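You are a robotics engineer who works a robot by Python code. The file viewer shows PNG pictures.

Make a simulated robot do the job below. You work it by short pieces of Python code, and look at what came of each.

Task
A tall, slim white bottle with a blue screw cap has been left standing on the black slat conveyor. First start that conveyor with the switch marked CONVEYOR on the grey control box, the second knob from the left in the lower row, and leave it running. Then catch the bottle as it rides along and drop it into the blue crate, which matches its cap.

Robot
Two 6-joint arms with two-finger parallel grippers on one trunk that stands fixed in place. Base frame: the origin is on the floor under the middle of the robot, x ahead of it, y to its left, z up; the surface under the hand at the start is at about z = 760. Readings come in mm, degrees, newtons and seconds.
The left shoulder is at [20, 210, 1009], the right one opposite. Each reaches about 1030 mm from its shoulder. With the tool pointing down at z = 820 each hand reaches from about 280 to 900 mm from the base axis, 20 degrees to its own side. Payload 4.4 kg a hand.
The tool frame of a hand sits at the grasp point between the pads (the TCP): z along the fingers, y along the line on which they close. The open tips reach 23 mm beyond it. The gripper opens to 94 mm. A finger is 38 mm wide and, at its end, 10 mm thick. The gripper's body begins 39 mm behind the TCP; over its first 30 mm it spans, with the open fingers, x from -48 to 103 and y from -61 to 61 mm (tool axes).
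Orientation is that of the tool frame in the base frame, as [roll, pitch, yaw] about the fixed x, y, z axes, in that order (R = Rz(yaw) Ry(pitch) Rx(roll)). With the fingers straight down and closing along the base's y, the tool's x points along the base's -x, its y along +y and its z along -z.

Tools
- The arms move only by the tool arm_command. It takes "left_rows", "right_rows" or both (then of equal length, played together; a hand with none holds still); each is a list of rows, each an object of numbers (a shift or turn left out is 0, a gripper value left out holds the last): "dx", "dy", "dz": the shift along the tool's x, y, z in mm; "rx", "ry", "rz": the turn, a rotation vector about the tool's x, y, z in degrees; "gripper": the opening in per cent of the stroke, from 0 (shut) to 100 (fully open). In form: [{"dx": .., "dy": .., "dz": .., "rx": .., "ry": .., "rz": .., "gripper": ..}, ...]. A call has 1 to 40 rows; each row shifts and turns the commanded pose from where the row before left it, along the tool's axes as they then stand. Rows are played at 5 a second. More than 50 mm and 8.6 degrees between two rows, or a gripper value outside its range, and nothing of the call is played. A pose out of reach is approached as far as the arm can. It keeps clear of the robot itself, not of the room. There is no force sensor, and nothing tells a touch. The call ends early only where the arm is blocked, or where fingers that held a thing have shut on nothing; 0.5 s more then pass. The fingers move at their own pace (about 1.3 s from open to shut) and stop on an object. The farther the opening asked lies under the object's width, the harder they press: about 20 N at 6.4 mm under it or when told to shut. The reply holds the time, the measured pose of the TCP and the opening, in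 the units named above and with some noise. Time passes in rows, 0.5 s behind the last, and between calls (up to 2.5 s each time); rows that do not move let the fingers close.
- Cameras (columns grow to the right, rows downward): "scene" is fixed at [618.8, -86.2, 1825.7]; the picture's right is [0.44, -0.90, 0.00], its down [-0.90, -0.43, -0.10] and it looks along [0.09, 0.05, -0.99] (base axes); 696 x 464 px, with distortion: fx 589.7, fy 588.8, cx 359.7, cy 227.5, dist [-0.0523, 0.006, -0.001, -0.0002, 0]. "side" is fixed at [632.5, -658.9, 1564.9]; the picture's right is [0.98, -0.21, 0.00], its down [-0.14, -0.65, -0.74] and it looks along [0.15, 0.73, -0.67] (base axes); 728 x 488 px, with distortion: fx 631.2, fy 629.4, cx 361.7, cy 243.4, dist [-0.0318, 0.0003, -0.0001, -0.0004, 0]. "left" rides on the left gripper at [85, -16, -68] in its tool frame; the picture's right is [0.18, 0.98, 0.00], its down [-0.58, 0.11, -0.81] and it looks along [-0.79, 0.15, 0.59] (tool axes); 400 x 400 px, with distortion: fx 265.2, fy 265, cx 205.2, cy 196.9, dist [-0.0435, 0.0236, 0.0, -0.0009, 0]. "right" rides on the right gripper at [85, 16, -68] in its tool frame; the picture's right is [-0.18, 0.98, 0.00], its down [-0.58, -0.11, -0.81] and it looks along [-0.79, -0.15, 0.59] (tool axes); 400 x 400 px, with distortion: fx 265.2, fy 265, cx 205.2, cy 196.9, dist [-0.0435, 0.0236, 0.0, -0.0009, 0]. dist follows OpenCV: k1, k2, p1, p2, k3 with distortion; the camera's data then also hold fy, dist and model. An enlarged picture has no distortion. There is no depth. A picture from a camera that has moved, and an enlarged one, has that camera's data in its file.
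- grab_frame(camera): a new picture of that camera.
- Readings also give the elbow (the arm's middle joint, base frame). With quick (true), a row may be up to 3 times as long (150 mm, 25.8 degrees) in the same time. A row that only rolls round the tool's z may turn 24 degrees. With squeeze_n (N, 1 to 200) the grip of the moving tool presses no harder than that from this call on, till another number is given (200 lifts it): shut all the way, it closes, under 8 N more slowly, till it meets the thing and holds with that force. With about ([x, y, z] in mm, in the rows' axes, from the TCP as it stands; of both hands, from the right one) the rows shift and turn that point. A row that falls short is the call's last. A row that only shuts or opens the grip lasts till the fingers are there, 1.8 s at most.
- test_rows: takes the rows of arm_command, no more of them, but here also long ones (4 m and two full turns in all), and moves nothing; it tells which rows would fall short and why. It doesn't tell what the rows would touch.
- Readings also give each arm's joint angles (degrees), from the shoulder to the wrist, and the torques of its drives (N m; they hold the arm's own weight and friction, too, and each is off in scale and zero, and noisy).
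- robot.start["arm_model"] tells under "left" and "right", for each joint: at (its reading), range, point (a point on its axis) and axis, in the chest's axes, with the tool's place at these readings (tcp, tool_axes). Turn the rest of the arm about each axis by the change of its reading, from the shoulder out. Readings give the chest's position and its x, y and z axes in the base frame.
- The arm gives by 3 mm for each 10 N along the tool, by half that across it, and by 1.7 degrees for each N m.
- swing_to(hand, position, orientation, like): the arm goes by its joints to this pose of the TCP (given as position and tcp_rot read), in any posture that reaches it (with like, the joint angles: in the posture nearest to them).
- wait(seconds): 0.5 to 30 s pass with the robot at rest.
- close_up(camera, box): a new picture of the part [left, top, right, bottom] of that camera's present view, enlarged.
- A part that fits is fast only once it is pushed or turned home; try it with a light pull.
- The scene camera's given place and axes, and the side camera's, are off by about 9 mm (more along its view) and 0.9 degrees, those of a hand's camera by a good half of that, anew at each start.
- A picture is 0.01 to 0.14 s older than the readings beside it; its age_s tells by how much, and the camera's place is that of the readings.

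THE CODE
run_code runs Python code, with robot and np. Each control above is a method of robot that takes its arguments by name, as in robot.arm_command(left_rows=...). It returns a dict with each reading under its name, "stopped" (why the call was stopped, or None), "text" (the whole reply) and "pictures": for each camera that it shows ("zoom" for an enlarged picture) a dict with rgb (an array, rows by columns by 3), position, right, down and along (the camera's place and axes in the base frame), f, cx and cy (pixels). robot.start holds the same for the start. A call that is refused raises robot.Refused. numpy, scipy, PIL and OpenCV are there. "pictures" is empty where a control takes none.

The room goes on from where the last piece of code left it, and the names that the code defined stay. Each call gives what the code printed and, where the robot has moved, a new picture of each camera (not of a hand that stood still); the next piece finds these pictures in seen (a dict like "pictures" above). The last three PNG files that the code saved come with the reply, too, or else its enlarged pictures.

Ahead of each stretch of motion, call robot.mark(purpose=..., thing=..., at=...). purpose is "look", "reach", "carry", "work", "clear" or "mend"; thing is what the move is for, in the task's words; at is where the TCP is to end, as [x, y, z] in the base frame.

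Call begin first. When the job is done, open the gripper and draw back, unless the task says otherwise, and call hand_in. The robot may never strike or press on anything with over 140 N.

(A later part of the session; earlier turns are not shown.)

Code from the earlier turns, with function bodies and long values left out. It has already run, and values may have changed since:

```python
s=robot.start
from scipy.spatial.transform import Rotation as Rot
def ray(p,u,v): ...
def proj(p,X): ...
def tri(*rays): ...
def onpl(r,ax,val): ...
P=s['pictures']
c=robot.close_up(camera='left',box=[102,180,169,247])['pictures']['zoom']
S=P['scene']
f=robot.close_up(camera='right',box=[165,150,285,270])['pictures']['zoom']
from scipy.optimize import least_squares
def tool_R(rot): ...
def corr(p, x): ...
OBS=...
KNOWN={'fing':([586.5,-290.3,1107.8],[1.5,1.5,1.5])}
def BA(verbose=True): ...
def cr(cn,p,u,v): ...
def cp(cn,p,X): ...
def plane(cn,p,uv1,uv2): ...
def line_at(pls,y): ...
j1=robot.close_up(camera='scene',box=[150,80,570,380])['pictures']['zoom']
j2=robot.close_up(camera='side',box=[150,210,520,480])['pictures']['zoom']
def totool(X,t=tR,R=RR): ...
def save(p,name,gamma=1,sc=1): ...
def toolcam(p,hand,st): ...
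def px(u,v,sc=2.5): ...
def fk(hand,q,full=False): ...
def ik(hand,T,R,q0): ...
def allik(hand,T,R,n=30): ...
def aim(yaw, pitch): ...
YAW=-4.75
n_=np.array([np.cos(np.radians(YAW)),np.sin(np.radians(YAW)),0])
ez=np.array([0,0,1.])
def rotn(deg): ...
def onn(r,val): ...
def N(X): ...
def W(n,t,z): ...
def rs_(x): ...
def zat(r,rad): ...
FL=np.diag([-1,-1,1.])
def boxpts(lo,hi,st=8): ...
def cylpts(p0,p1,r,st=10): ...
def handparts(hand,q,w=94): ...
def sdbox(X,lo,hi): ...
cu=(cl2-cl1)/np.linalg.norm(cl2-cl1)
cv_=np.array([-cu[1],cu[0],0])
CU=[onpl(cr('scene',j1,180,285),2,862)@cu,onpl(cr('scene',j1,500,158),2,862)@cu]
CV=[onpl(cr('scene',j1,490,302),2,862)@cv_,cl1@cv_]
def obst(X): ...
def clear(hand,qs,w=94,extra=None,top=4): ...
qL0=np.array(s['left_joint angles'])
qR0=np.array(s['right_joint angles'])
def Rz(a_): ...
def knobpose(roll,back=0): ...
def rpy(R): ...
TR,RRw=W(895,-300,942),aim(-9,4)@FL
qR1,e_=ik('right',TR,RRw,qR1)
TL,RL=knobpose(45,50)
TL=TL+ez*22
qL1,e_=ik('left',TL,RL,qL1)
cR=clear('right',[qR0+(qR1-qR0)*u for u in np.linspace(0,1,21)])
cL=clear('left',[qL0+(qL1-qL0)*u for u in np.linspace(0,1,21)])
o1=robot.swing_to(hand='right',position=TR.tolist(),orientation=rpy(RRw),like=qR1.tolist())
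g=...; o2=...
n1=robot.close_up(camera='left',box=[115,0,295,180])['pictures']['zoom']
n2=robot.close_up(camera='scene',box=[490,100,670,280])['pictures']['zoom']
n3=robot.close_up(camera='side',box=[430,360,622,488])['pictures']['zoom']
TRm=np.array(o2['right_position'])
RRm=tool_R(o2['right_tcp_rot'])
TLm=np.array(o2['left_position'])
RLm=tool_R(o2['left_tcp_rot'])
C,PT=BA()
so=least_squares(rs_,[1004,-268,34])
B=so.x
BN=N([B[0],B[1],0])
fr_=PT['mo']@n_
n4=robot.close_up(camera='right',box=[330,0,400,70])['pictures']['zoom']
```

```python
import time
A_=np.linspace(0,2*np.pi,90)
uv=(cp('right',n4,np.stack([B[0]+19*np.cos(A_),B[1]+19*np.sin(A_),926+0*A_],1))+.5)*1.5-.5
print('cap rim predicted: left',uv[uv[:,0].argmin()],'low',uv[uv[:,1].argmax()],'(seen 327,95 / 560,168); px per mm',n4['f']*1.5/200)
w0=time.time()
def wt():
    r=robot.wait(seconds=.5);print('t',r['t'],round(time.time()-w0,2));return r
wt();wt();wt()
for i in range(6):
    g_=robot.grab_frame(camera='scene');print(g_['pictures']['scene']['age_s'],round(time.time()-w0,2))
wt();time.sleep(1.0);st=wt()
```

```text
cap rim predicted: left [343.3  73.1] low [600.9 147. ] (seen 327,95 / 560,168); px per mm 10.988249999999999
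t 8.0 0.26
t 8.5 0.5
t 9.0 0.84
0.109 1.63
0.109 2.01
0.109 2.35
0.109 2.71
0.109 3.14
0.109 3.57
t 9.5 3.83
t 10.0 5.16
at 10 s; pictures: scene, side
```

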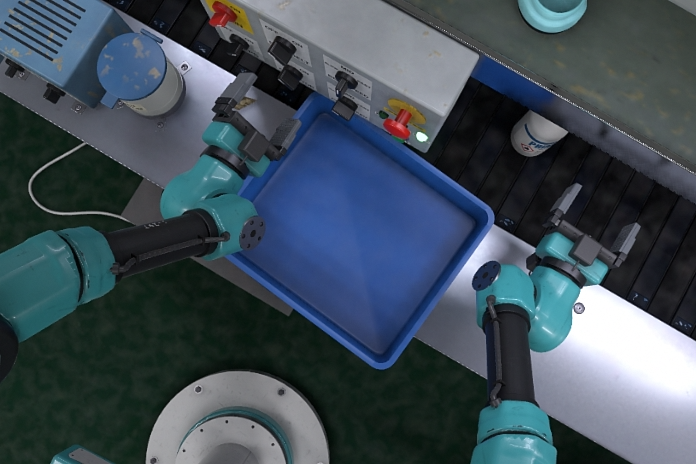

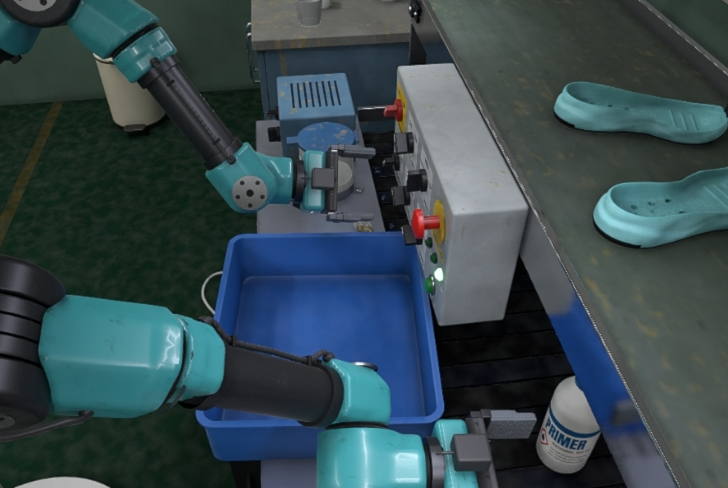

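```python
from scipy.ndimage import map_coordinates
CMD={'left':(TL.copy(),RL.copy()),'right':(TR.copy(),RRw.copy())}
def mkrows(start,poses,grips=None):
    T,R=start;rows=[]
    for i,(T2,R2) in enumerate(poses):
        d_=R.T@(T2-T);rv=Rot.from_matrix(R.T@R2).as_rotvec(degrees=True)
        row={k:round(float(v),4) for k,v in zip(('dx','dy','dz','rx','ry','rz'),[*d_,*rv])}
        if grips is not None and grips[i] is not None: row['gripper']=float(grips[i])
        rows.append(row);T,R=T2,R2
    return rows
def lerp(p,q,u): return p[0]+(q[0]-p[0])*u, p[1]@Rot.from_rotvec(Rot.from_matrix(p[1].T@q[1]).as_rotvec()*u).as_matrix()
def ease(u): u=np.clip(u,0,1);return u*u*(3-2*u)
def go(left=None,right=None,lg=None,rg=None,**kw):
    n=max(len(left or []),len(right or []));args={}
    for h,ps,gs in(('left',left,lg),('right',right,rg)):
        if ps:
            ps=list(ps)+[ps[-1]]*(n-len(ps));gs=list(gs or [])+[None]*n
            args[h+'_rows']=mkrows(CMD[h],ps,gs)
    r=robot.arm_command(**args,**kw)
    if left: CMD['left']=left[-1]
    if right: CMD['right']=right[-1]
    return r
def qpath(hand,poses,q0):
    qs=[];er=0
    for T,R in poses:
        q0,e_=ik(hand,T,R,q0);qs.append(q0);er=max(er,e_)
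    return np.array(qs),er
# tracker: the bottle's white outline on a line along the belt in the scene picture
SC=corr(S,C['scene']);cN=N(SC['position']);Z0=800.
SS=np.arange(-620,-40,.5);UV=proj(SC,np.array([W(BN[0],t,Z0) for t in SS]))
zz=np.linspace(740,866,64);nn=cN[0]+(BN[0]-cN[0])*(cN[2]-zz)/(cN[2]-Z0);hw=np.sqrt(np.maximum(36**2-(nn-BN[0])**2,0));mag=(cN[2]-Z0)/(cN[2]-zz)
TT=np.arange(-620,-20,2.)
ELO=np.array([(cN[1]+(t-hw-cN[1])*mag).min() for t in TT]);EHI=np.array([(cN[1]+(t+hw-cN[1])*mag).max() for t in TT])
def edges(pic):
    gimg=pic['rgb'].astype(float).max(2);v=map_coordinates(gimg,[UV[:,1],UV[:,0]],order=1)
    bg=np.median(v);m=v>bg+35
    idx=np.flatnonzero(m);runs=np.split(idx,np.flatnonzero(np.diff(idx)>16)+1);r=max(runs,key=len)
    return np.array([np.interp(SS[r[0]],ELO,TT),np.interp(SS[r[-1]],EHI,TT)])
E0=edges(seen['scene']);print(E0,edges(S),edges(g_['pictures']['scene']),UV[[0,-1]])
def where(pic):
    e_=edges(pic)-E0+BN[1];return e_.mean(),e_[1]-e_[0]
def yaw_at(t): return YAW+np.degrees(np.arctan2(t+207,985))*.7 if t<-207 else YAW+(t+207)*.14
READY=(W(935,-310,908),aim(-9.5,8)@FL)
def catch(start,tb0,v,mode):
    # tb0: the bottle's place as the call begins
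    s0=N(start[0]);ng,zg,pit,nc=(BN[0]-9,855,10,5) if mode=='body' else (BN[0]-6,922,3,6)
    tb=lambda k:tb0+v*(.2*k+.25)
    k1=int(np.ceil(abs(tb(1)-s0[1])/35)) if abs(tb(1)-s0[1])>20 else 0
    na=6 if mode=='body' else 5
    kg=max(k1-1,0)+na;Rg=aim(yaw_at(tb(kg+3)),pit)@FL
    ps=[];gs=[]
    for k in range(1,kg+nc+1):
        u=ease((k-(kg-na))/na);w=ease(k/(k1+2))
        ps.append((W(s0[0]+(ng-s0[0])*u,s0[1]+(tb(k)-s0[1])*w,s0[2]+(zg-s0[2])*(u if mode=='body' else ease(k/2))),lerp(start,(start[0],Rg),ease(k/kg))[1]))
        gs.append(0 if k>kg else 100)
    tl=tb(kg+nc)
    for dn,dz,dt in((1,7,.18),(8,18,.3),(24,28,.34),(42,36,.34)):
        ps.append((W(ng-dn,tl+v*dt,zg+(dz if mode=='body' else dz*.7)),Rg));gs.append(0)
    return ps,gs,tl
qRr,_=ik('right',*READY,qR1);print('ready',qRr,clear('right',[qRr]))
for mode,tb0,v in(('body',-325,-10),('body',-315,-20),('body',-305,-32),('cap',-250,-40),('cap',-310,-55),('cap',-150,15)):
    ps,gs,tl=catch(READY,tb0,v,mode);qs,er=qpath('right',ps,qRr)
    print(mode,tb0,v,'end',round(tl),'n',len(ps),'err',round(er,1),'max dq',np.abs(np.diff(qs,axis=0)).max(0),'at grip',qs[-5]);print('   ',clear('right',qs))
    print('   ',robot.test_rows(right_rows=mkrows(CMD['right'],[READY]+ps))['text'][:300])
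```

```text
[-178.6 -179.7] [-178.6 -179.7] [-178.6 -179.7] [[753.8 254.4]
 [471.6  90.2]]
ready [  7.5  60.3   0.   70.4   6.9 -36.6 -25. ] [((44.5, 0), ('cam', 'table')), ((67.2, 0), ('wrist', 'crate')), ((68.0, 0), ('cam', 'belt')), ((71.5, 0), ('fing', 'beam'))]
body -325 -10 end -350 n 15 err 0.0 max dq [0.9 4.4 0.  8.9 2.  4.9 2.1] at grip [ 10.8  78.2   0.   33.    8.7 -15.5 -28. ]
    [((17.3, 5), ('cam', 'belt')), ((33.7, 2), ('cam', 'table')), ((42.5, 4), ('wrist', 'crate')), ((55.9, 5), ('fore', 'crate'))]
    every row is in reach
body -315 -20 end -364 n 15 err 0.0 max dq [0.9 4.4 0.  9.  2.2 5.1 2.3] at grip [ 11.6  78.5   0.   31.8   7.4 -14.7 -26.8]
    [((17.3, 5), ('cam', 'belt')), ((33.8, 2), ('cam', 'table')), ((45.0, 4), ('wrist', 'crate')), ((55.6, 5), ('wrist', 'table'))]
    every row is in reach
body -305 -32 end -383 n 15 err 0.0 max dq [0.9 4.5 0.  9.3 2.4 5.2 2.5] at grip [ 12.7  79.1   0.   29.7   5.6 -13.4 -25.1]
    [((17.3, 5), ('cam', 'belt')), ((33.8, 2), ('cam', 'table')), ((48.0, 3), ('wrist', 'crate')), ((55.3, 5), ('wrist', 'table'))]
    every row is in reach
cap -250 -40 end -356 n 16 err 0.0 max dq [0.9 3.9 0.  9.1 1.4 4.4 1.3] at grip [ 10.2  73.6   0.   37.8   0.2 -21.9 -19.9]
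    [((10.3, 13), ('xbox', 'beam')), ((25.4, 14), ('body', 'beam')), ((28.8, 15), ('fing', 'beam')), ((50.8, 12), ('neck', 'beam'))]
    every row is in reach
cap -310 -55 end -445 n 15 err 0.0 max dq [ 1.1  5.1  0.  10.6  3.   4.9  3. ] at grip [ 15.3  77.5   0.   26.2  -7.8 -15.4 -11.9]
    [((9.7, 12), ('xbox', 'beam')), ((24.0, 14), ('body', 'beam')), ((28.4, 14), ('fing', 'beam')), ((49.9, 11), ('neck', 'beam'))]
    every row is in reach
cap -150 15 end -101 n 19 err 0.0 max dq [2.2 3.9 0.  8.1 5.5 4.3 4.9] at grip [ -2.8  76.9   0.   43.  -10.7 -24.5 -10.6]
    [((-7.9, 4), ('cam', 'crate')), ((-2.0, 14), ('wrist', 'box')), ((-1.8, 16), ('wrist', 'btn')), ((3.7, 18), ('fing', 'box'))]
    every row is in reach
at 10 s; pictures: scene, side
```

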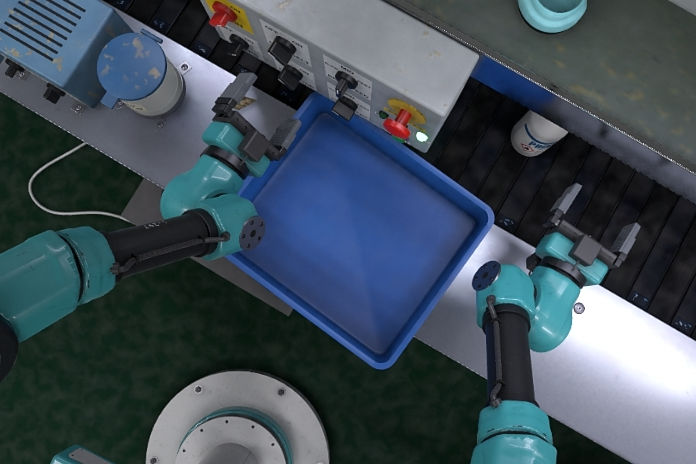

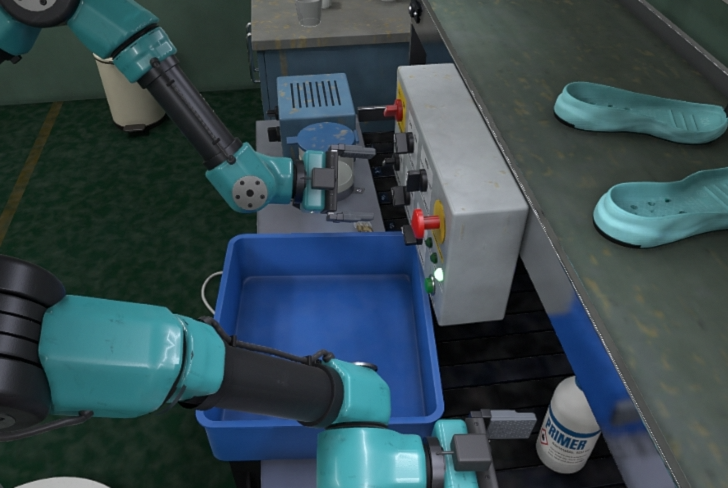

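```python
KN=np.array([847.5,216.6,917.2])
KG=knobpose(45);p0=N(CMD['left'][0]);p1=N(KG[0])
lp=[(W(p0[0]+(p1[0]-p0[0])*un,p0[1]+(p1[1]-p0[1])*uz,p0[2]+(p1[2]-p0[2])*uz),KG[1]) for un,uz in((.07,.15),(.22,.5),(.45,.83),(.7,.95),(.9,.99),(1,1))]
rp=[lerp(CMD['right'],READY,ease(k/6)) for k in range(1,7)]
qs,er=qpath('left',lp,qL1);cL=clear('left',qs,[90,76,62,54,54,54]);print(cL,er)
assert cL[0][0][0]>5
robot.mark(purpose='reach',thing='switch marked CONVEYOR',at=KG[0].tolist())
o3=go(left=lp,right=rp,lg=[57])
print(o3['text']);print({k:v['age_s'] for k,v in o3['pictures'].items()});print(KG[0],READY[0],rpy(KG[1]),rpy(READY[1]))
z1=robot.close_up(camera='scene',box=[230,30,350,130])
z2=robot.close_up(camera='side',box=[330,140,455,234])
print(where(robot.grab_frame(camera='scene')['pictures']['scene']))
```

```text
[((7.9, 5), ('fing', 'box')), ((14.8, 4), ('body', 'crate')), ((17.2, 2), ('fing', 'crate')), ((23.4, 0), ('fing', 'knobs'))] 3.37730761845353e-12
t: 11.7
left_position: [847.3, 147.5, 920.6]
left_tcp_rot: [102.9, 44.6, 94.4]
left_gripper_width: 54.0
left_joint angles: [-8.3, 57.5, 0.0, 88.2, 9.6, -45.8, -70.4]
left_joint torques: [-12.34, -37.96, -1.91, -7.36, -1.14, -1.11, 0.14]
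left_elbow: [434.0, 228.8, 1234.3]
right_position: [906.2, -386.4, 909.1]
right_tcp_rot: [179.7, 82.0, 170.1]
right_gripper_width: 93.8
right_joint angles: [7.5, 60.2, 0.0, 70.3, 6.9, -36.3, -25.1]
right_joint torques: [-11.53, -39.02, 0.49, -9.51, -1.22, -1.44, 0.02]
right_elbow: [441.8, -330.5, 1175.2]
left joints allow a turn about the tool's z of: [100.0, -240.0]
right joints allow a turn about the tool's z of: [190.0, -140.0]
chest position: [0.4, -0.2, 1009.1]
chest axes: [[1.0, 0.0, 0.0], [0.0, 1.0, 0.0], [0.0, 0.0, 1.0]]
{}
[847.3 146.9 919.6] [ 906.1 -386.4  908. ] [102.62525984626305, 44.298866244504616, 94.14097604403553] [-179.99999999999997, 82.00000000000001, 170.5]
(np.float64(-179.6386720260606), np.float64(0.0))
at 12 s; pictures: scene, right, left, side, 062_zoom.png, 063_zoom.png
```

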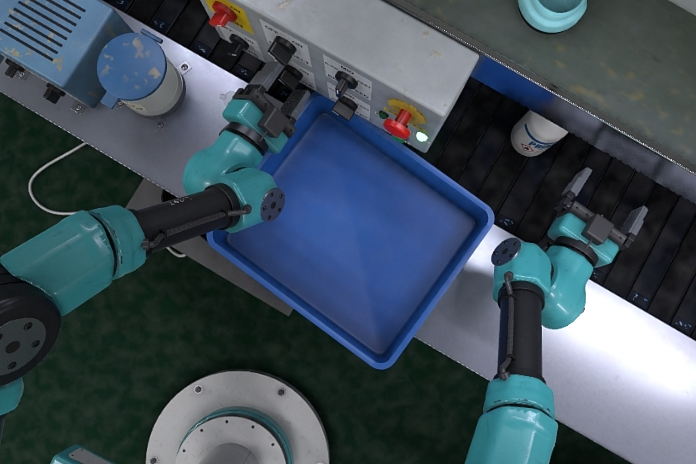

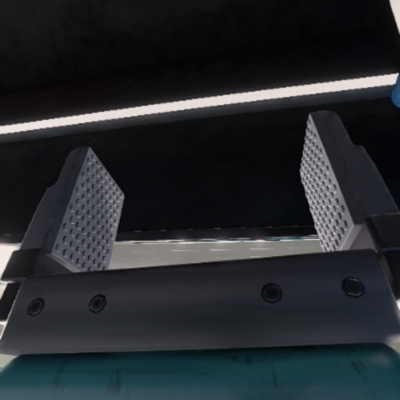

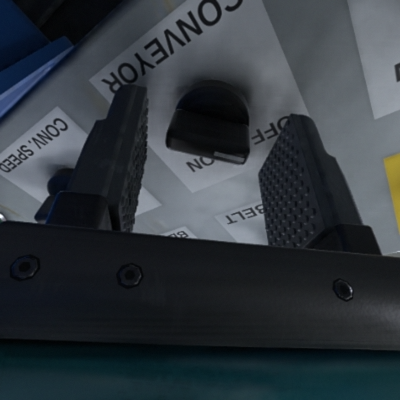

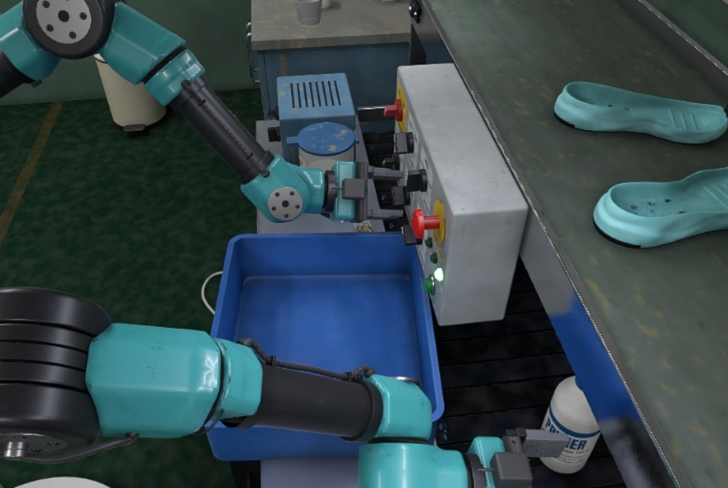

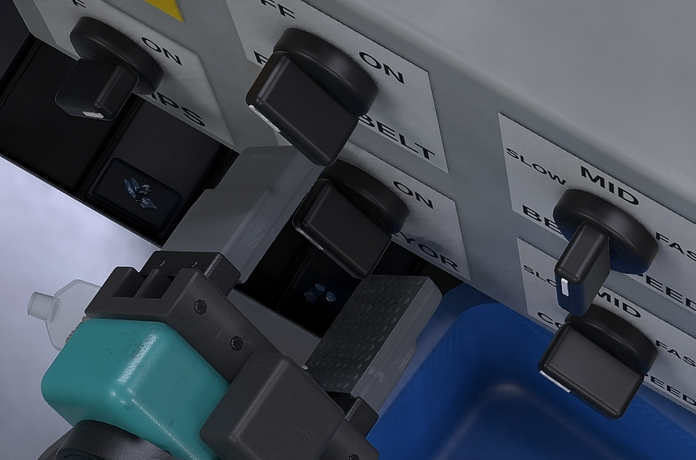

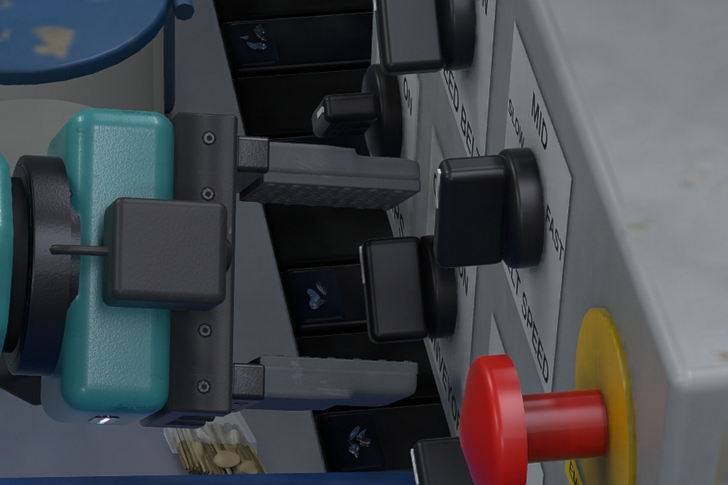

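```python
turn=[knobpose(45)]+[knobpose(45+91*u) for u in(.08,.25,.46,.68,.88,1.)]
pe=N(turn[-1][0]);Re=turn[-1][1]
away=[turn[-1]]+[(W(*(pe+dd)),Re) for dd in np.array([(-10,0,1),(-30,0,6),(-52,10,20),(-72,33,42),(-88,62,68),(-100,92,92),(-108,118,110),(-112,132,119)])]
qs,er=qpath('left',away,np.array(o3['left_joint angles'])+[0,0,0,0,0,0,-91]);cL=clear('left',qs,54);print(cL,er,qs[-1])
tr=robot.test_rows(left_rows=mkrows(CMD['left'],turn+away))['text'];print(tr)
assert er<.1 and cL[0][0][0]>5 and 'every row' in tr
LOG=[];PICS=[]
def sample(r,dur):
    p=robot.grab_frame(camera='scene')['pictures']['scene'];x,wd=where(p)
    LOG.append((r['t'],p['age_s'],x,wd,dur));PICS.append(p);print('t',r['t'],'age',p['age_s'],'at',round(x,1),'width err',round(wd,1),dur)
def est():
    L=np.array([[np.nan if v is None else v for v in l] for l in LOG],float)
    gaps=np.diff(L[:,0])-L[1:,4];T=max(np.nanmedian(gaps),0)/2.5
    ok=np.flatnonzero((np.abs(L[:,2]-BN[1])>1.5)&(np.abs(L[:,3])<8))
    if len(ok)>2: ok=ok[1:]
    if len(ok)<2: return None
    tt=L[ok,0]-L[ok,1]
    if T<.015 and len(ok)>=3 and np.ptp(np.diff(L[ok,0]))>.3:
        co=np.linalg.lstsq(np.stack([tt,ok,tt*0+1],1),L[ok,2],rcond=None)[0];v=co[0];T=max(co[1]/v/2.5,0)
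        return v,T,L[ok[-1],2]+v*(L[-1,1]+1.5*T)
    v,x0=np.polyfit(tt,L[ok,2],1)
    xl=L[-1,2] if ok[-1]==len(L)-1 else x0+v*(L[-1,0]-L[-1,1])
    return v,T,xl+v*(L[-1,1]+1.5*T)
def switch_off(why):
    print('SWITCH OFF:',why);robot.mark(purpose='mend',thing='switch marked CONVEYOR',at=KG[0].tolist())
    print(go(left=[knobpose(45+91*u) for u in(.75,.5,.25,0)])['text'])
def job():
    global released,mode,oc
    released=False
    robot.mark(purpose='work',thing='switch marked CONVEYOR',at=turn[-1][0].tolist())
    r=go(left=turn,lg=[0]);print('turned',r['t'],r['stopped'],r['left_gripper_width'],r['left_joint angles'],r['left_joint torques'])
    sample(r,None)
    for i in range(40):
        if LOG[-1][2]-BN[1]>2.5: return switch_off('runs towards the box')
        e_=est() if len(LOG)>1 else None
        if e_ is None:
            if len(LOG)>7: print('no motion');return
            sample(robot.wait(seconds=.5),.5);continue
        v,T,tb0=e_;print('   v',round(v,1),'trip',round(T,2),'next call at',round(tb0,1))
        if v>-1.5: print('too slow');return
        mode='body' if v>-36 else 'cap'
        goal=min(-335-v*1.45,-300) if mode=='body' else -285
        left=(goal-tb0)/v
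        if not released and left>2.9+2.5*T+(0 if len(LOG)>2 else 1.0):
            robot.mark(purpose='clear',thing='switch marked CONVEYOR',at=away[-1][0].tolist())
            r=go(left=away,lg=[57]);released=True;print('released',r['stopped']);sample(r,None);continue
        if left>.5*(.5+2.5*T)+.15:
            du=round(float(np.clip(left-2.5*T,.5,2.0 if released else .5)),1)
            sample(robot.wait(seconds=du),du);continue
        ps,gs,tl=catch(CMD['right'],tb0+v*.04,v,mode)
        if mode=='body' and tl<-415:
            mode='cap';ps,gs,tl=catch(CMD['right'],tb0+v*.04,v,mode)
        if tl<-468 and not released: return switch_off('too fast to catch')
        robot.mark(purpose='reach',thing='white bottle with the blue screw cap',at=ps[-5][0].tolist())
        oc=go(right=ps,rg=gs);print('catch',mode,len(ps),'rows, end',tl);print(oc['stopped'],oc['text']);return
job()
```

```text
[((7.9, 0), ('fing', 'box')), ((15.7, 0), ('xbox', 'crate')), ((34.5, 1), ('body', 'crate')), ((34.7, 0), ('wrist', 'crate'))] 1.547130190647982e-12 [  -0.3   34.8    0.   109.4   -1.4  -44.1 -155.5]
every row is in reach
turned 14.0 None 35.2 [-8.2, 57.8, 0.0, 88.3, 9.3, -46.0, -161.0] [-12.51, -42.55, -1.71, -12.2, -1.82, -2.57, -0.12]
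t 14.0 age 0.089 at -184.8 width err 1.2 None
t 14.7 age 0.098 at -191.3 width err 0.8 0.5
   v -9.3 trip 0.08 next call at -193.3
released None
t 17.6 age 0.085 at -217.6 width err 1.0 None
   v -9.0 trip 0.08 next call at -219.4
t 19.8 age 0.113 at -237.4 width err 1.4 2.0
   v -9.1 trip 0.08 next call at -239.5
t 22.3 age 0.058 at -260.0 width err 2.0 2.0
   v -9.0 trip 0.08 next call at -261.6
t 24.5 age 0.096 at -279.6 width err 1.8 2.0
   v -9.0 trip 0.08 next call at -281.5
t 26.8 age 0.057 at -299.9 width err 1.8 2.0
   v -9.0 trip 0.08 next call at -301.5
t 29.0 age 0.084 at -319.7 width err 1.8 2.0
   v -9.0 trip 0.08 next call at -321.6
catch body 15 rows, end -343.85561709414037
None t: 32.7
left_position: [746.7, 288.2, 1039.1]
left_tcp_rot: [103.0, -45.4, 75.7]
left_gripper_width: 53.2
left_joint angles: [-0.2, 34.8, 0.0, 109.3, -1.8, -43.9, -155.4]
left_joint torques: [-9.57, -30.35, -1.32, -7.62, -0.82, -1.09, 0.02]
left_elbow: [319.7, 332.7, 1346.6]
right_position: [944.2, -427.2, 891.4]
right_tcp_rot: [-179.9, 79.8, 170.2]
right_gripper_width: 69.9
right_joint angles: [10.1, 66.4, 0.0, 55.4, 6.6, -25.9, -25.5]
right_joint torques: [-12.91, -43.94, 0.42, -11.56, -1.6, -1.95, 0.06]
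right_elbow: [452.4, -331.9, 1122.4]
right joints allow a turn about the tool's z of: [200.0, -140.0]
chest position: [0.4, -0.2, 1009.1]
chest axes: [[1.0, 0.0, -0.0001], [0.0, 1.0, 0.0], [0.0001, 0.0, 1.0]]
at 33 s; pictures: scene, right, left, side
```

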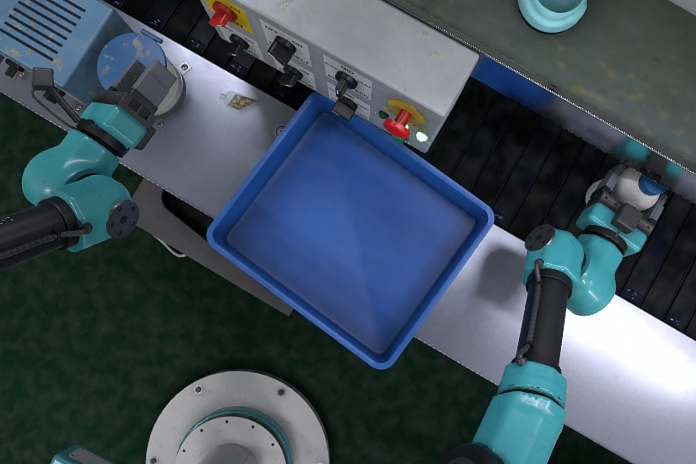

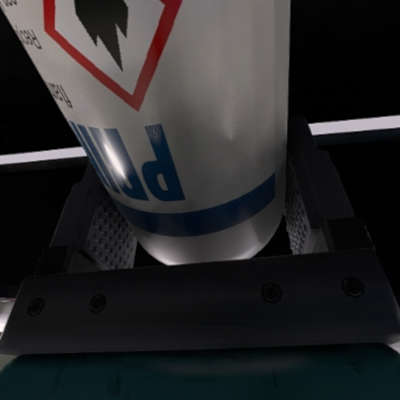

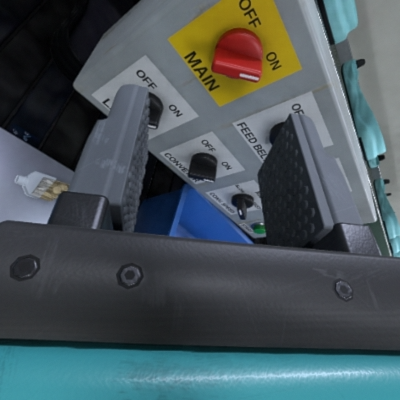

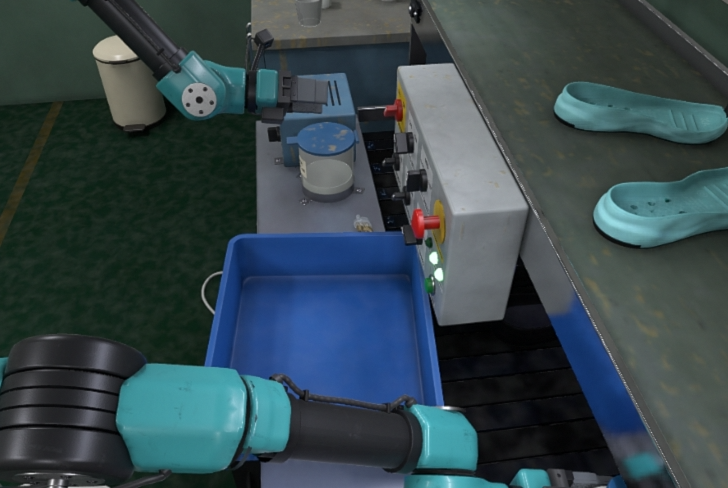

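```python
print('floor corner',tri(cr('scene',j1,291,52),cr('side',j2,494,118)))
pl=[plane('scene',j1,(152,230),(282,60)),plane('side',j2,(215,119),(480,115))]
for z in(765,770,775,780): print(z,onpl(cr('scene',j1,217,145),2,z)@cv_,onpl(cr('side',j2,350,117),2,z)@cv_)
Tg,Rg=CMD['right']
bc=Tg+9*n_
load=np.concatenate([cylpts(bc-118*ez,bc+12*ez,36),cylpts(bc+12*ez,bc+32*ez,30),cylpts(bc+30*ez,bc+72*ez,20)]);load=(load-Tg)@Rg
qRc=np.array(oc['right_joint angles'])
p0=N(Tg);print(p0)
out=[(W(*(p0+dd)),Rg) for dd in np.array([(-10,0,3),(-32,0,10),(-58,2,22),(-82,5,43),(-102,10,70),(-117,16,97),(-127,21,116),(-131,23,123)])]
qs,er=qpath('right',out,qRc);print(er,qs[-1],clear('right',qs,70,load))
CC=np.mean(CU)*cu+np.mean(CV)*cv_
Rd=aim(-10.5,100)@FL;print('bottle axis',Rd@Rg.T@ez)
Tover=CC+20*cu+930*ez
qO,e_=ik('right',Tover,Rd,qR0);print(qO,e_,Tover)
sw=[qs[-1]+(qO-qs[-1])*u for u in np.linspace(0,1,21)];print(clear('right',sw,70,load));print(np.array([N(fk('right',q)[0]) for q in sw[::2]]))
dn=[(Tover-ez*dz,Rd) for dz in(20,60,90,108)];q2,er=qpath('right',dn,qO);print(clear('right',q2,94,load,6))
print(robot.test_rows(right_rows=mkrows(CMD['right'],out))['text'])
zz_=robot.close_up(camera='left',box=[150,120,270,240])
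zz_=robot.close_up(camera='scene',box=[560,140,696,260])
```

```text
floor corner (array([875.9, 100.2, 767.2]), [0.7, 0.7])
765 263.4168055581085 267.956214696036
770 262.3416942538216 262.91292415243146
775 261.2481237285441 257.88809282981754
780 260.07473090432376 252.94308380614643
[ 976.8 -346.9  891. ]
4.6685206847191605e-12 [  5.6  42.3   0.   90.6  12.  -37.5 -28.6] [((19.4, 2), ('load', 'beam')), ((36.0, 0), ('load', 'belt')), ((39.1, 0), ('cam', 'table')), ((54.5, 3), ('load', 'table'))]
bottle axis [ 1.  -0.2  0. ]
[-18.8  59.1   0.   66.6 -14.5  70.4  37.9] 1.8709451871752937e-13 [728.8 -48.2 930. ]
[((-7.4, 6), ('load', 'crate')), ((-6.6, 15), ('load', 'btn')), ((-3.3, 14), ('load', 'box')), ((8.0, 17), ('xbox', 'estop'))]
[[ 845.8 -323.9 1014. ]
 [ 858.  -271.3  996.7]
 [ 862.  -220.5  979.8]
 [ 858.7 -173.1  964. ]
 [ 849.1 -130.3  949.7]
 [ 834.5  -93.   937.6]
 [ 816.2  -61.6  928.2]
 [ 795.5  -35.9  922.2]
 [ 773.7  -15.6  920.2]
 [ 751.7    0.1  922.7]
 [ 730.3   12.4  930. ]]
[((0.4, 3), ('wrist', 'estop')), ((10.2, 3), ('load', 'table')), ((19.2, 0), ('xbox', 'estop')), ((19.7, 1), ('neck', 'estop')), ((29.1, 3), ('fing', 'table')), ((31.1, 3), ('wrist', 'btn'))]
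every row is in reach
at 36 s; pictures: scene, side, 086_zoom.png, 087_zoom.png
```

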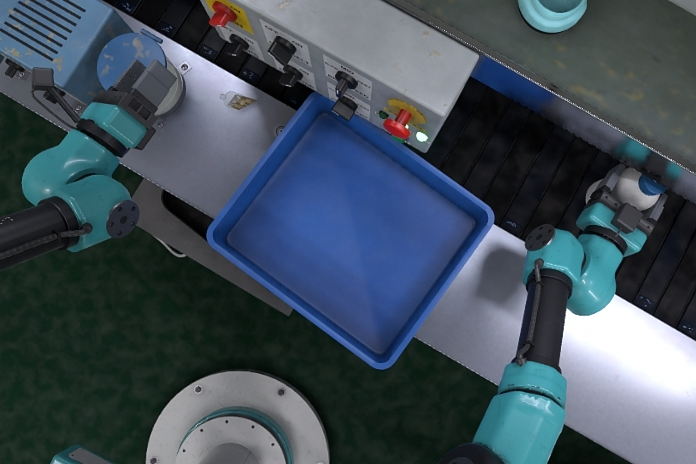

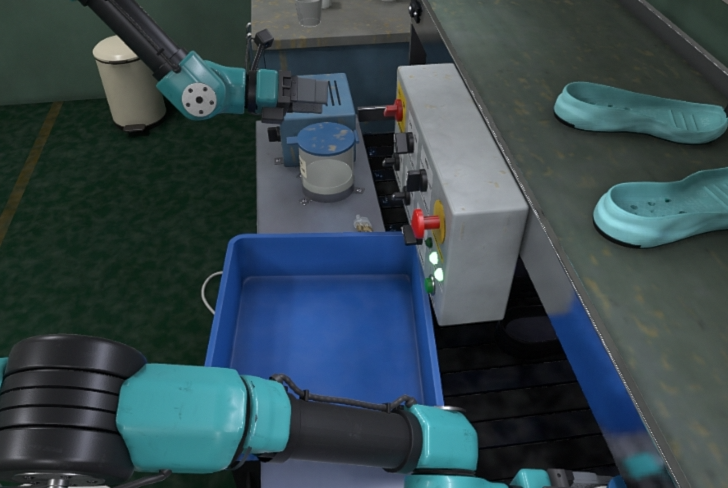

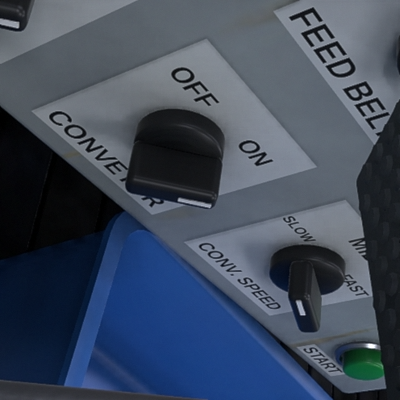

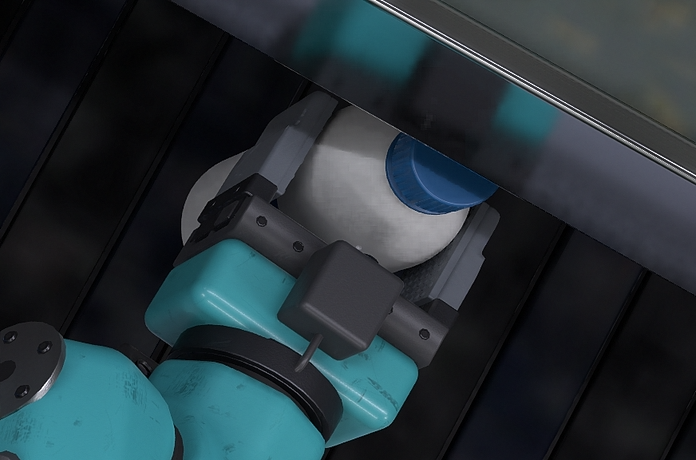

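```python
out=[(W(*(p0+dd)),Rg) for dd in np.array([(-10,0,2),(-34,0,8),(-64,2,21),(-96,6,44),(-127,13,73),(-156,23,104),(-182,35,131),(-201,45,149),(-208,49,155)])]
qs,er=qpath('right',out,qRc);c1=clear('right',qs,70,load);print(er,qs[-1],c1)
Rd=aim(-10.5,96)@FL
Tover=CC+18*cu-65*cv_+945*ez
qO,e_=ik('right',Tover,Rd,qR0);print(qO,e_,Tover)
sw=[qs[-1]+(qO-qs[-1])*u for u in np.linspace(0,1,21)];c2=clear('right',sw,70,load);print(c2);print(np.array([N(fk('right',q)[0]) for q in sw[::4]]))
zlow=(load@Rd.T)[:,2].min();ZREL=774-zlow;print('release z',ZREL)
dn=[(Tover+ez*(ZREL-945)*u,Rd) for u in(.1,.34,.62,.84,.96,1)];q2,er2=qpath('right',dn,qO);c3=clear('right',q2,94,load,6);print(c3)
assert c1[0][0][0]>15 and c2[0][0][0]>30 and er<.1 and e_<.1
robot.mark(purpose='carry',thing='white bottle with the blue screw cap',at=dn[-1][0].tolist())
o5=go(right=out);print(o5['stopped'],o5['right_position'],o5['right_gripper_width'])
assert not o5['stopped'] and o5['right_gripper_width']>60
o6=robot.swing_to(hand='right',position=Tover.tolist(),orientation=rpy(Rd),like=qO.tolist());CMD['right']=(Tover,Rd)
print(o6['stopped'],o6['text'])
```

```text
1.2850826948324422e-11 [  2.2  33.4   0.  105.2  15.5 -43.6 -30.1] [((24.9, 2), ('load', 'beam')), ((35.0, 0), ('load', 'belt')), ((38.2, 0), ('cam', 'table')), ((49.7, 2), ('load', 'table'))]
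[-15.4  51.9   0.   77.1 -18.5  63.4  37.1] 1.7523721333922416e-13 [ 714.8 -111.7  945. ]
[((5.2, 7), ('load', 'crate')), ((43.4, 14), ('load', 'box')), ((43.5, 16), ('load', 'btn')), ((50.9, 20), ('xbox', 'estop'))]
[[ 768.8 -297.9 1046. ]
 [ 793.3 -212.8 1011.8]
 [ 791.9 -141.3  979.6]
 [ 773.3  -91.1  954.1]
 [ 747.3  -63.2  940.8]
 [ 721.6  -52.1  945. ]]
release z 826.9509449557812
[((7.0, 5), ('load', 'table')), ((35.1, 5), ('fing', 'table')), ((39.3, 3), ('load', 'crate')), ((42.6, 5), ('fing', 'crate')), ((50.5, 1), ('xbox', 'estop')), ((50.7, 5), ('wrist', 'estop'))]
Traceback (most recent call last):
  File "code24", line 10, in <module>
    assert c1[0][0][0]>15 and c2[0][0][0]>30 and er<.1 and e_<.1
           ^^^^^^^^^^^^^^^^^^^^^^^^^^^^^^^^^^^^^^^^^^^^^^^^^^^^^
AssertionError
at 36 s; pictures: none, as the robot has not moved
```

```python
out=[(W(*(p0+dd)),Rg) for dd in np.array([(-10,0,2),(-34,0,8),(-64,2,21),(-96,7,45),(-127,16,77),(-156,30,111),(-180,50,140),(-197,72,159),(-203,82,165)])]
qs,er=qpath('right',out,qRc);c1=clear('right',qs,70,load);print(er,qs[-1],c1)
ZO=985
Tover=CC+18*cu-65*cv_+ZO*ez
qO,e_=ik('right',Tover,Rd,qR0);print(qO,e_,Tover)
sw=[qs[-1]+(qO-qs[-1])*u for u in np.linspace(0,1,31)];c2=clear('right',sw,70,load);print(c2)
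dn=[(Tover+ez*(ZREL-ZO)*u,Rd) for u in(.08,.27,.51,.73,.88,.97,1)]
assert c1[0][0][0]>15 and c2[0][0][0]>28 and er<.1 and e_<.1
robot.mark(purpose='carry',thing='white bottle with the blue screw cap',at=dn[-1][0].tolist())
o5=go(right=out);print(o5['stopped'],o5['right_position'],o5['right_gripper_width'])
assert not o5['stopped'] and o5['right_gripper_width']>60
o6=robot.swing_to(hand='right',position=Tover.tolist(),orientation=rpy(Rd),like=qO.tolist());CMD['right']=(Tover,Rd)
print(o6['stopped'],o6['text'])
```

```text
1.2850826948324422e-11 [ -1.1  33.8   0.  103.7  20.5 -43.3 -33.6] [((24.9, 2), ('load', 'beam')), ((35.0, 0), ('load', 'belt')), ((38.2, 0), ('cam', 'table')), ((49.7, 2), ('load', 'table'))]
[-16.5  49.8   0.   74.9 -17.7  67.7  36.6] 5.544052798235277e-12 [ 714.8 -111.7  985. ]
[((33.0, 9), ('load', 'crate')), ((33.6, 19), ('load', 'box')), ((34.0, 24), ('load', 'estop')), ((34.8, 18), ('fing', 'estop'))]
None [748.0, -327.5, 1053.9] 69.9
Traceback (most recent call last):
  File "code25", line 13, in <module>
    o6=robot.swing_to(hand='right',position=Tover.tolist(),orientation=rpy(Rd),like=qO.tolist());CMD['right']=(Tover,Rd)
Refused: it found no way there; nothing moved
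at 39 s; pictures: scene, right, side
```

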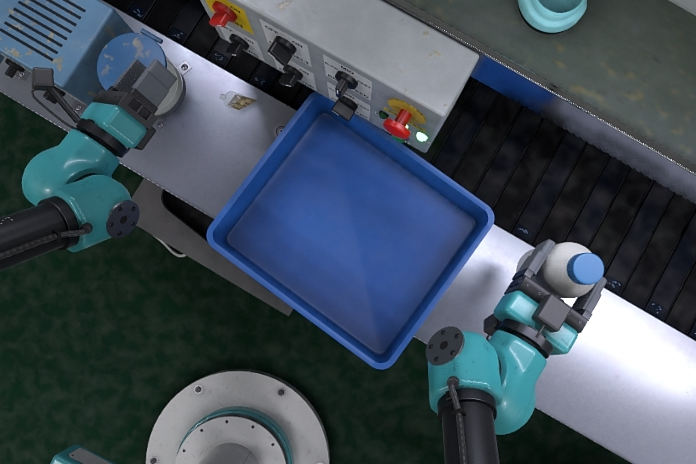

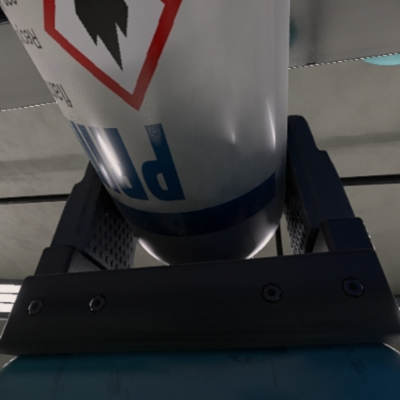

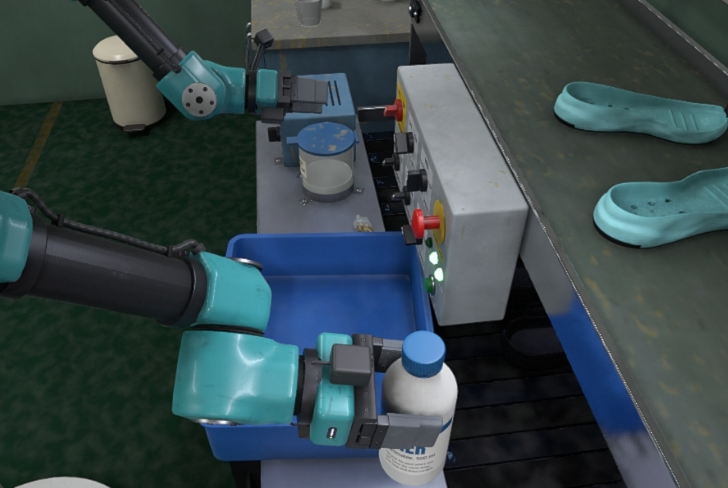

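```python
Ta,Ra=CMD['right'];qa,_=ik('right',Ta,Ra,o5['right_joint angles'])
us=np.cumsum([.4,.8]+[1]*10+[.8,.4]);us/=us[-1]
over=[];qq=[]
for u in us:
    Tt=Ta+(Tover-Ta)*np.array([u,u,u**1.6]);q=qa+(qO-qa)*u
    def rr(x):
        q[[0,1,3]]=x;return fk('right',q)[0]-Tt
    rr(least_squares(rr,q[[0,1,3]].copy()).x);over.append(fk('right',q));qq.append(q.copy())
over=[(T,Rot.from_matrix(R).as_matrix()) for T,R in over];over[-1]=(Tover,Rd)
rows=mkrows(CMD['right'],over);mx=max(np.linalg.norm([r['rx'],r['ry'],r['rz']]) for r in rows)
c2=clear('right',qq,70,load);print(mx,c2)
tr=robot.test_rows(right_rows=mkrows(CMD['right'],over+dn));print(tr['text'])
if 'every row' in tr['text'] and mx<8.6 and c2[0][0][0]>30:
    robot.mark(purpose='carry',thing='white bottle with the blue screw cap',at=dn[-1][0].tolist())
    o6=go(right=over);print(o6['stopped'],o6['text'])
```

```text
8.67095003906723 [((47.3, 13), ('load', 'estop')), ((53.5, 13), ('xbox', 'estop')), ((55.8, 5), ('load', 'crate')), ((59.8, 13), ('body', 'estop'))]
every row is in reach
at 42 s; pictures: scene, side
```

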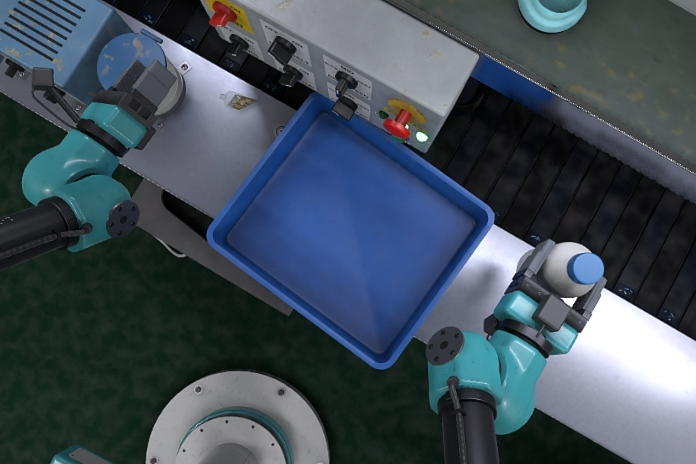

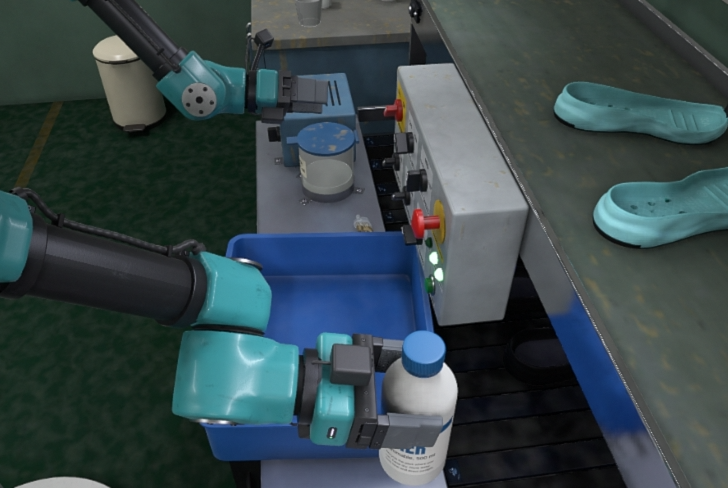

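```python
us=np.cumsum([.4,.8]+[1]*11+[.8,.4]);us/=us[-1]
over=[];qq=[]
for u in us:
    Tt=Ta+(Tover-Ta)*np.array([u,u,u**1.6]);q=qa+(qO-qa)*u
    rr(least_squares(rr,q[[0,1,3]].copy()).x);over.append(fk('right',q));qq.append(q.copy())
over=[(T,Rot.from_matrix(R).as_matrix()) for T,R in over];over[-1]=(Tover,Rd)
rows=mkrows(CMD['right'],over);mx=max(np.linalg.norm([r['rx'],r['ry'],r['rz']]) for r in rows)
c2=clear('right',qq,70,load);print(mx,c2)
tr=robot.test_rows(right_rows=mkrows(CMD['right'],over+dn));print(tr['text'])
if 'every row' in tr['text'] and mx<8.6 and c2[0][0][0]>30:
    robot.mark(purpose='carry',thing='white bottle with the blue screw cap',at=dn[-1][0].tolist())
    o6=go(right=over);print(o6['stopped'],o6['text'])
```

```text
8.064509110913075 [((47.3, 14), ('load', 'estop')), ((53.5, 14), ('xbox', 'estop')), ((56.1, 6), ('load', 'crate')), ((59.8, 14), ('body', 'estop'))]
every row is in reach
None t: 47.8
left_position: [746.7, 288.2, 1039.1]
left_tcp_rot: [103.0, -45.4, 75.7]
left_gripper_width: 53.2
left_joint angles: [-0.2, 34.8, 0.0, 109.3, -1.7, -43.8, -155.4]
left_joint torques: [-9.86, -30.2, -1.5, -7.64, -0.94, -1.06, 0.07]
left_elbow: [319.7, 332.7, 1346.6]
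right_position: [714.6, -111.9, 985.3]
right_tcp_rot: [-179.8, -5.5, 169.5]
right_gripper_width: 69.1
right_joint angles: [-16.6, 49.6, 0.0, 75.4, -18.1, 67.2, 37.0]
right_joint torques: [-10.41, -36.31, -0.2, -10.48, -1.15, -0.04, -0.13]
right_elbow: [385.6, -197.3, 1301.0]
right joints allow a turn about the tool's z of: [130.0, -210.0]
chest position: [0.4, -0.2, 1009.1]
chest axes: [[1.0, -0.0001, 0.0], [0.0001, 1.0, 0.0], [0.0, 0.0, 1.0]]
at 48 s; pictures: scene, right, side
```

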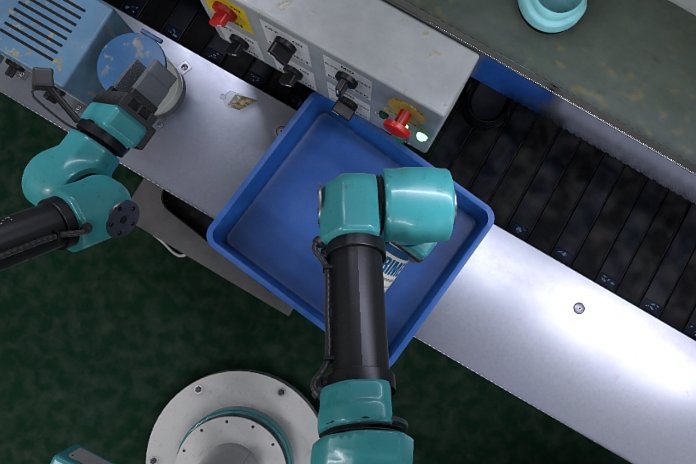

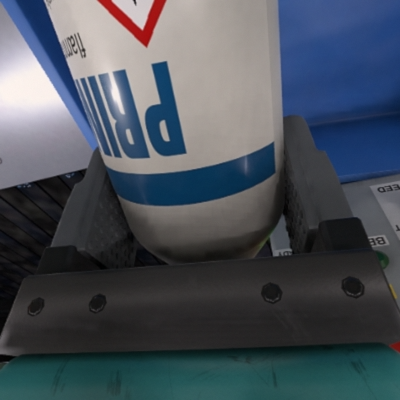

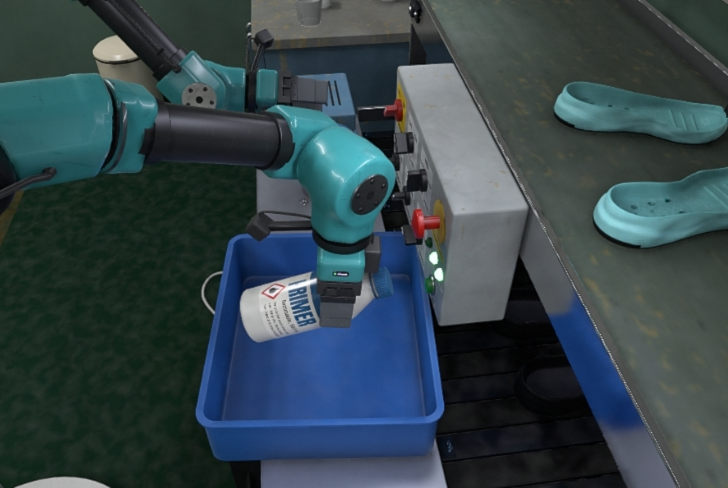

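```python
def onv(r):
    o,d_=r;return o+d_*((Tover-o)@cv_)/(d_@cv_)
pb=onv(cr('side',seen['side'],249,317));pc=onv(cr('side',seen['side'],390,282))
ax=(pc-pb)/np.linalg.norm(pc-pb);tilt=np.degrees(np.arcsin(ax[2]));low=pb[2]-36*np.cos(np.radians(tilt))-ZO
print(pb,pc,np.linalg.norm(pc-pb),tilt,low,'base to near wall',pb@cu-36*ax[2]-CU[0])
ZREL=774-low;print(ZREL)
assert 820<ZREL<865
dn=[(Tover+ez*(ZREL-ZO)*u,Rd) for u in(.08,.27,.51,.73,.88,.97,1)]
robot.mark(purpose='carry',thing='white bottle with the blue screw cap',at=dn[-1][0].tolist())
o7=go(right=dn);print(o7['stopped'],o7['right_position'],o7['right_gripper_width'])
T0=dn[-1][0]
up=[dn[-1]]+[(T0+dz*ez-du*cu-dv*cv_,Rd) for dz,du,dv in((12,0,0),(45,0,0),(85,6,3),(122,20,14),(154,40,36),(178,60,64),(192,74,86),(197,79,94))]
qs,er=qpath('right',up,qO);c4=clear('right',qs);print(c4)
assert c4[0][0][0]>20
robot.mark(purpose='clear',thing='white bottle with the blue screw cap',at=up[-1][0].tolist())
o8=go(right=up,rg=[100],left=[CMD['left']],lg=[100]);print(o8['stopped'],o8['text'])
```

```text
[598.7 -89.9 935.4] [ 781.2 -124.1  996.9] 195.57145864995428 18.3383692148331 -83.80800177021104 base to near wall 45.45237859139854
857.808001770211
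None [715.8, -112.1, 858.6] 69.1
[((42.6, 0), ('fing', 'crate')), ((50.5, 2), ('xbox', 'estop')), ((50.7, 0), ('wrist', 'estop')), ((55.8, 2), ('body', 'estop'))]
None t: 52.5
left_position: [746.5, 288.2, 1039.2]
left_tcp_rot: [103.0, -45.4, 75.7]
left_gripper_width: 93.8
left_joint angles: [-0.2, 34.8, 0.0, 109.3, -1.8, -43.9, -155.4]
left_joint torques: [-10.09, -29.69, -1.9, -7.95, -0.87, -1.06, 0.03]
left_elbow: [319.7, 332.7, 1346.6]
right_position: [619.9, -190.3, 1055.4]
right_tcp_rot: [-180.0, -6.1, 169.4]
right_gripper_width: 93.8
right_joint angles: [-14.7, 32.5, 0.0, 94.0, -18.3, 65.7, 35.6]
right_joint torques: [-7.48, -26.5, 0.18, -9.26, -1.05, -0.05, -0.01]
right_elbow: [297.8, -268.0, 1382.1]
left joints allow a turn about the tool's z of: [10.0, -320.0]
right joints allow a turn about the tool's z of: [130.0, -200.0]
chest position: [0.4, -0.2, 1009.1]
chest axes: [[1.0, 0.0, 0.0], [0.0, 1.0, 0.0], [0.0, 0.0, 1.0]]
at 53 s; pictures: scene, right, left, side
```

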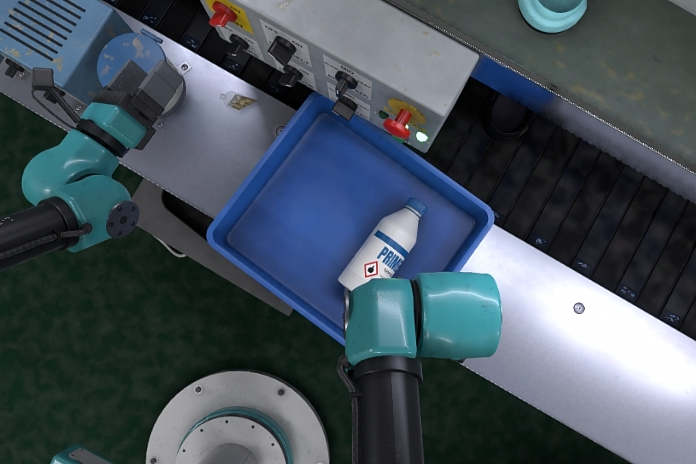

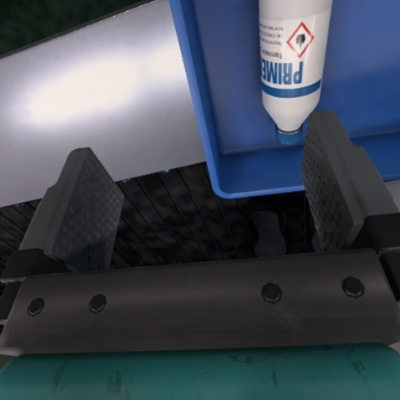

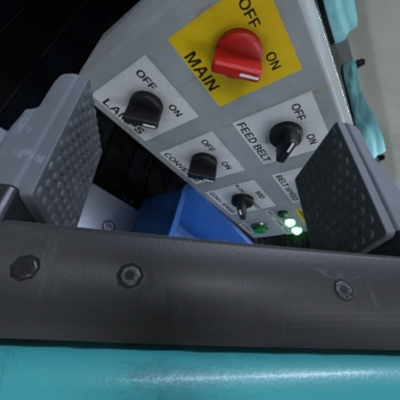

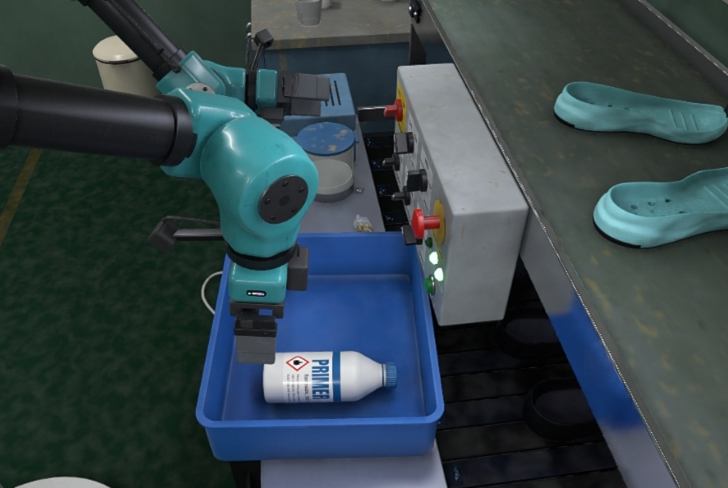

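```python
old=seen['scene']['rgb'];new=robot.grab_frame(camera='scene')['pictures']['scene']['rgb']
save(np.concatenate([old[0:330,190:620],new[0:330,190:620]],1),'cmp.png',.7,1.6)
```

```text
at 55 s; pictures: cmp.png
```

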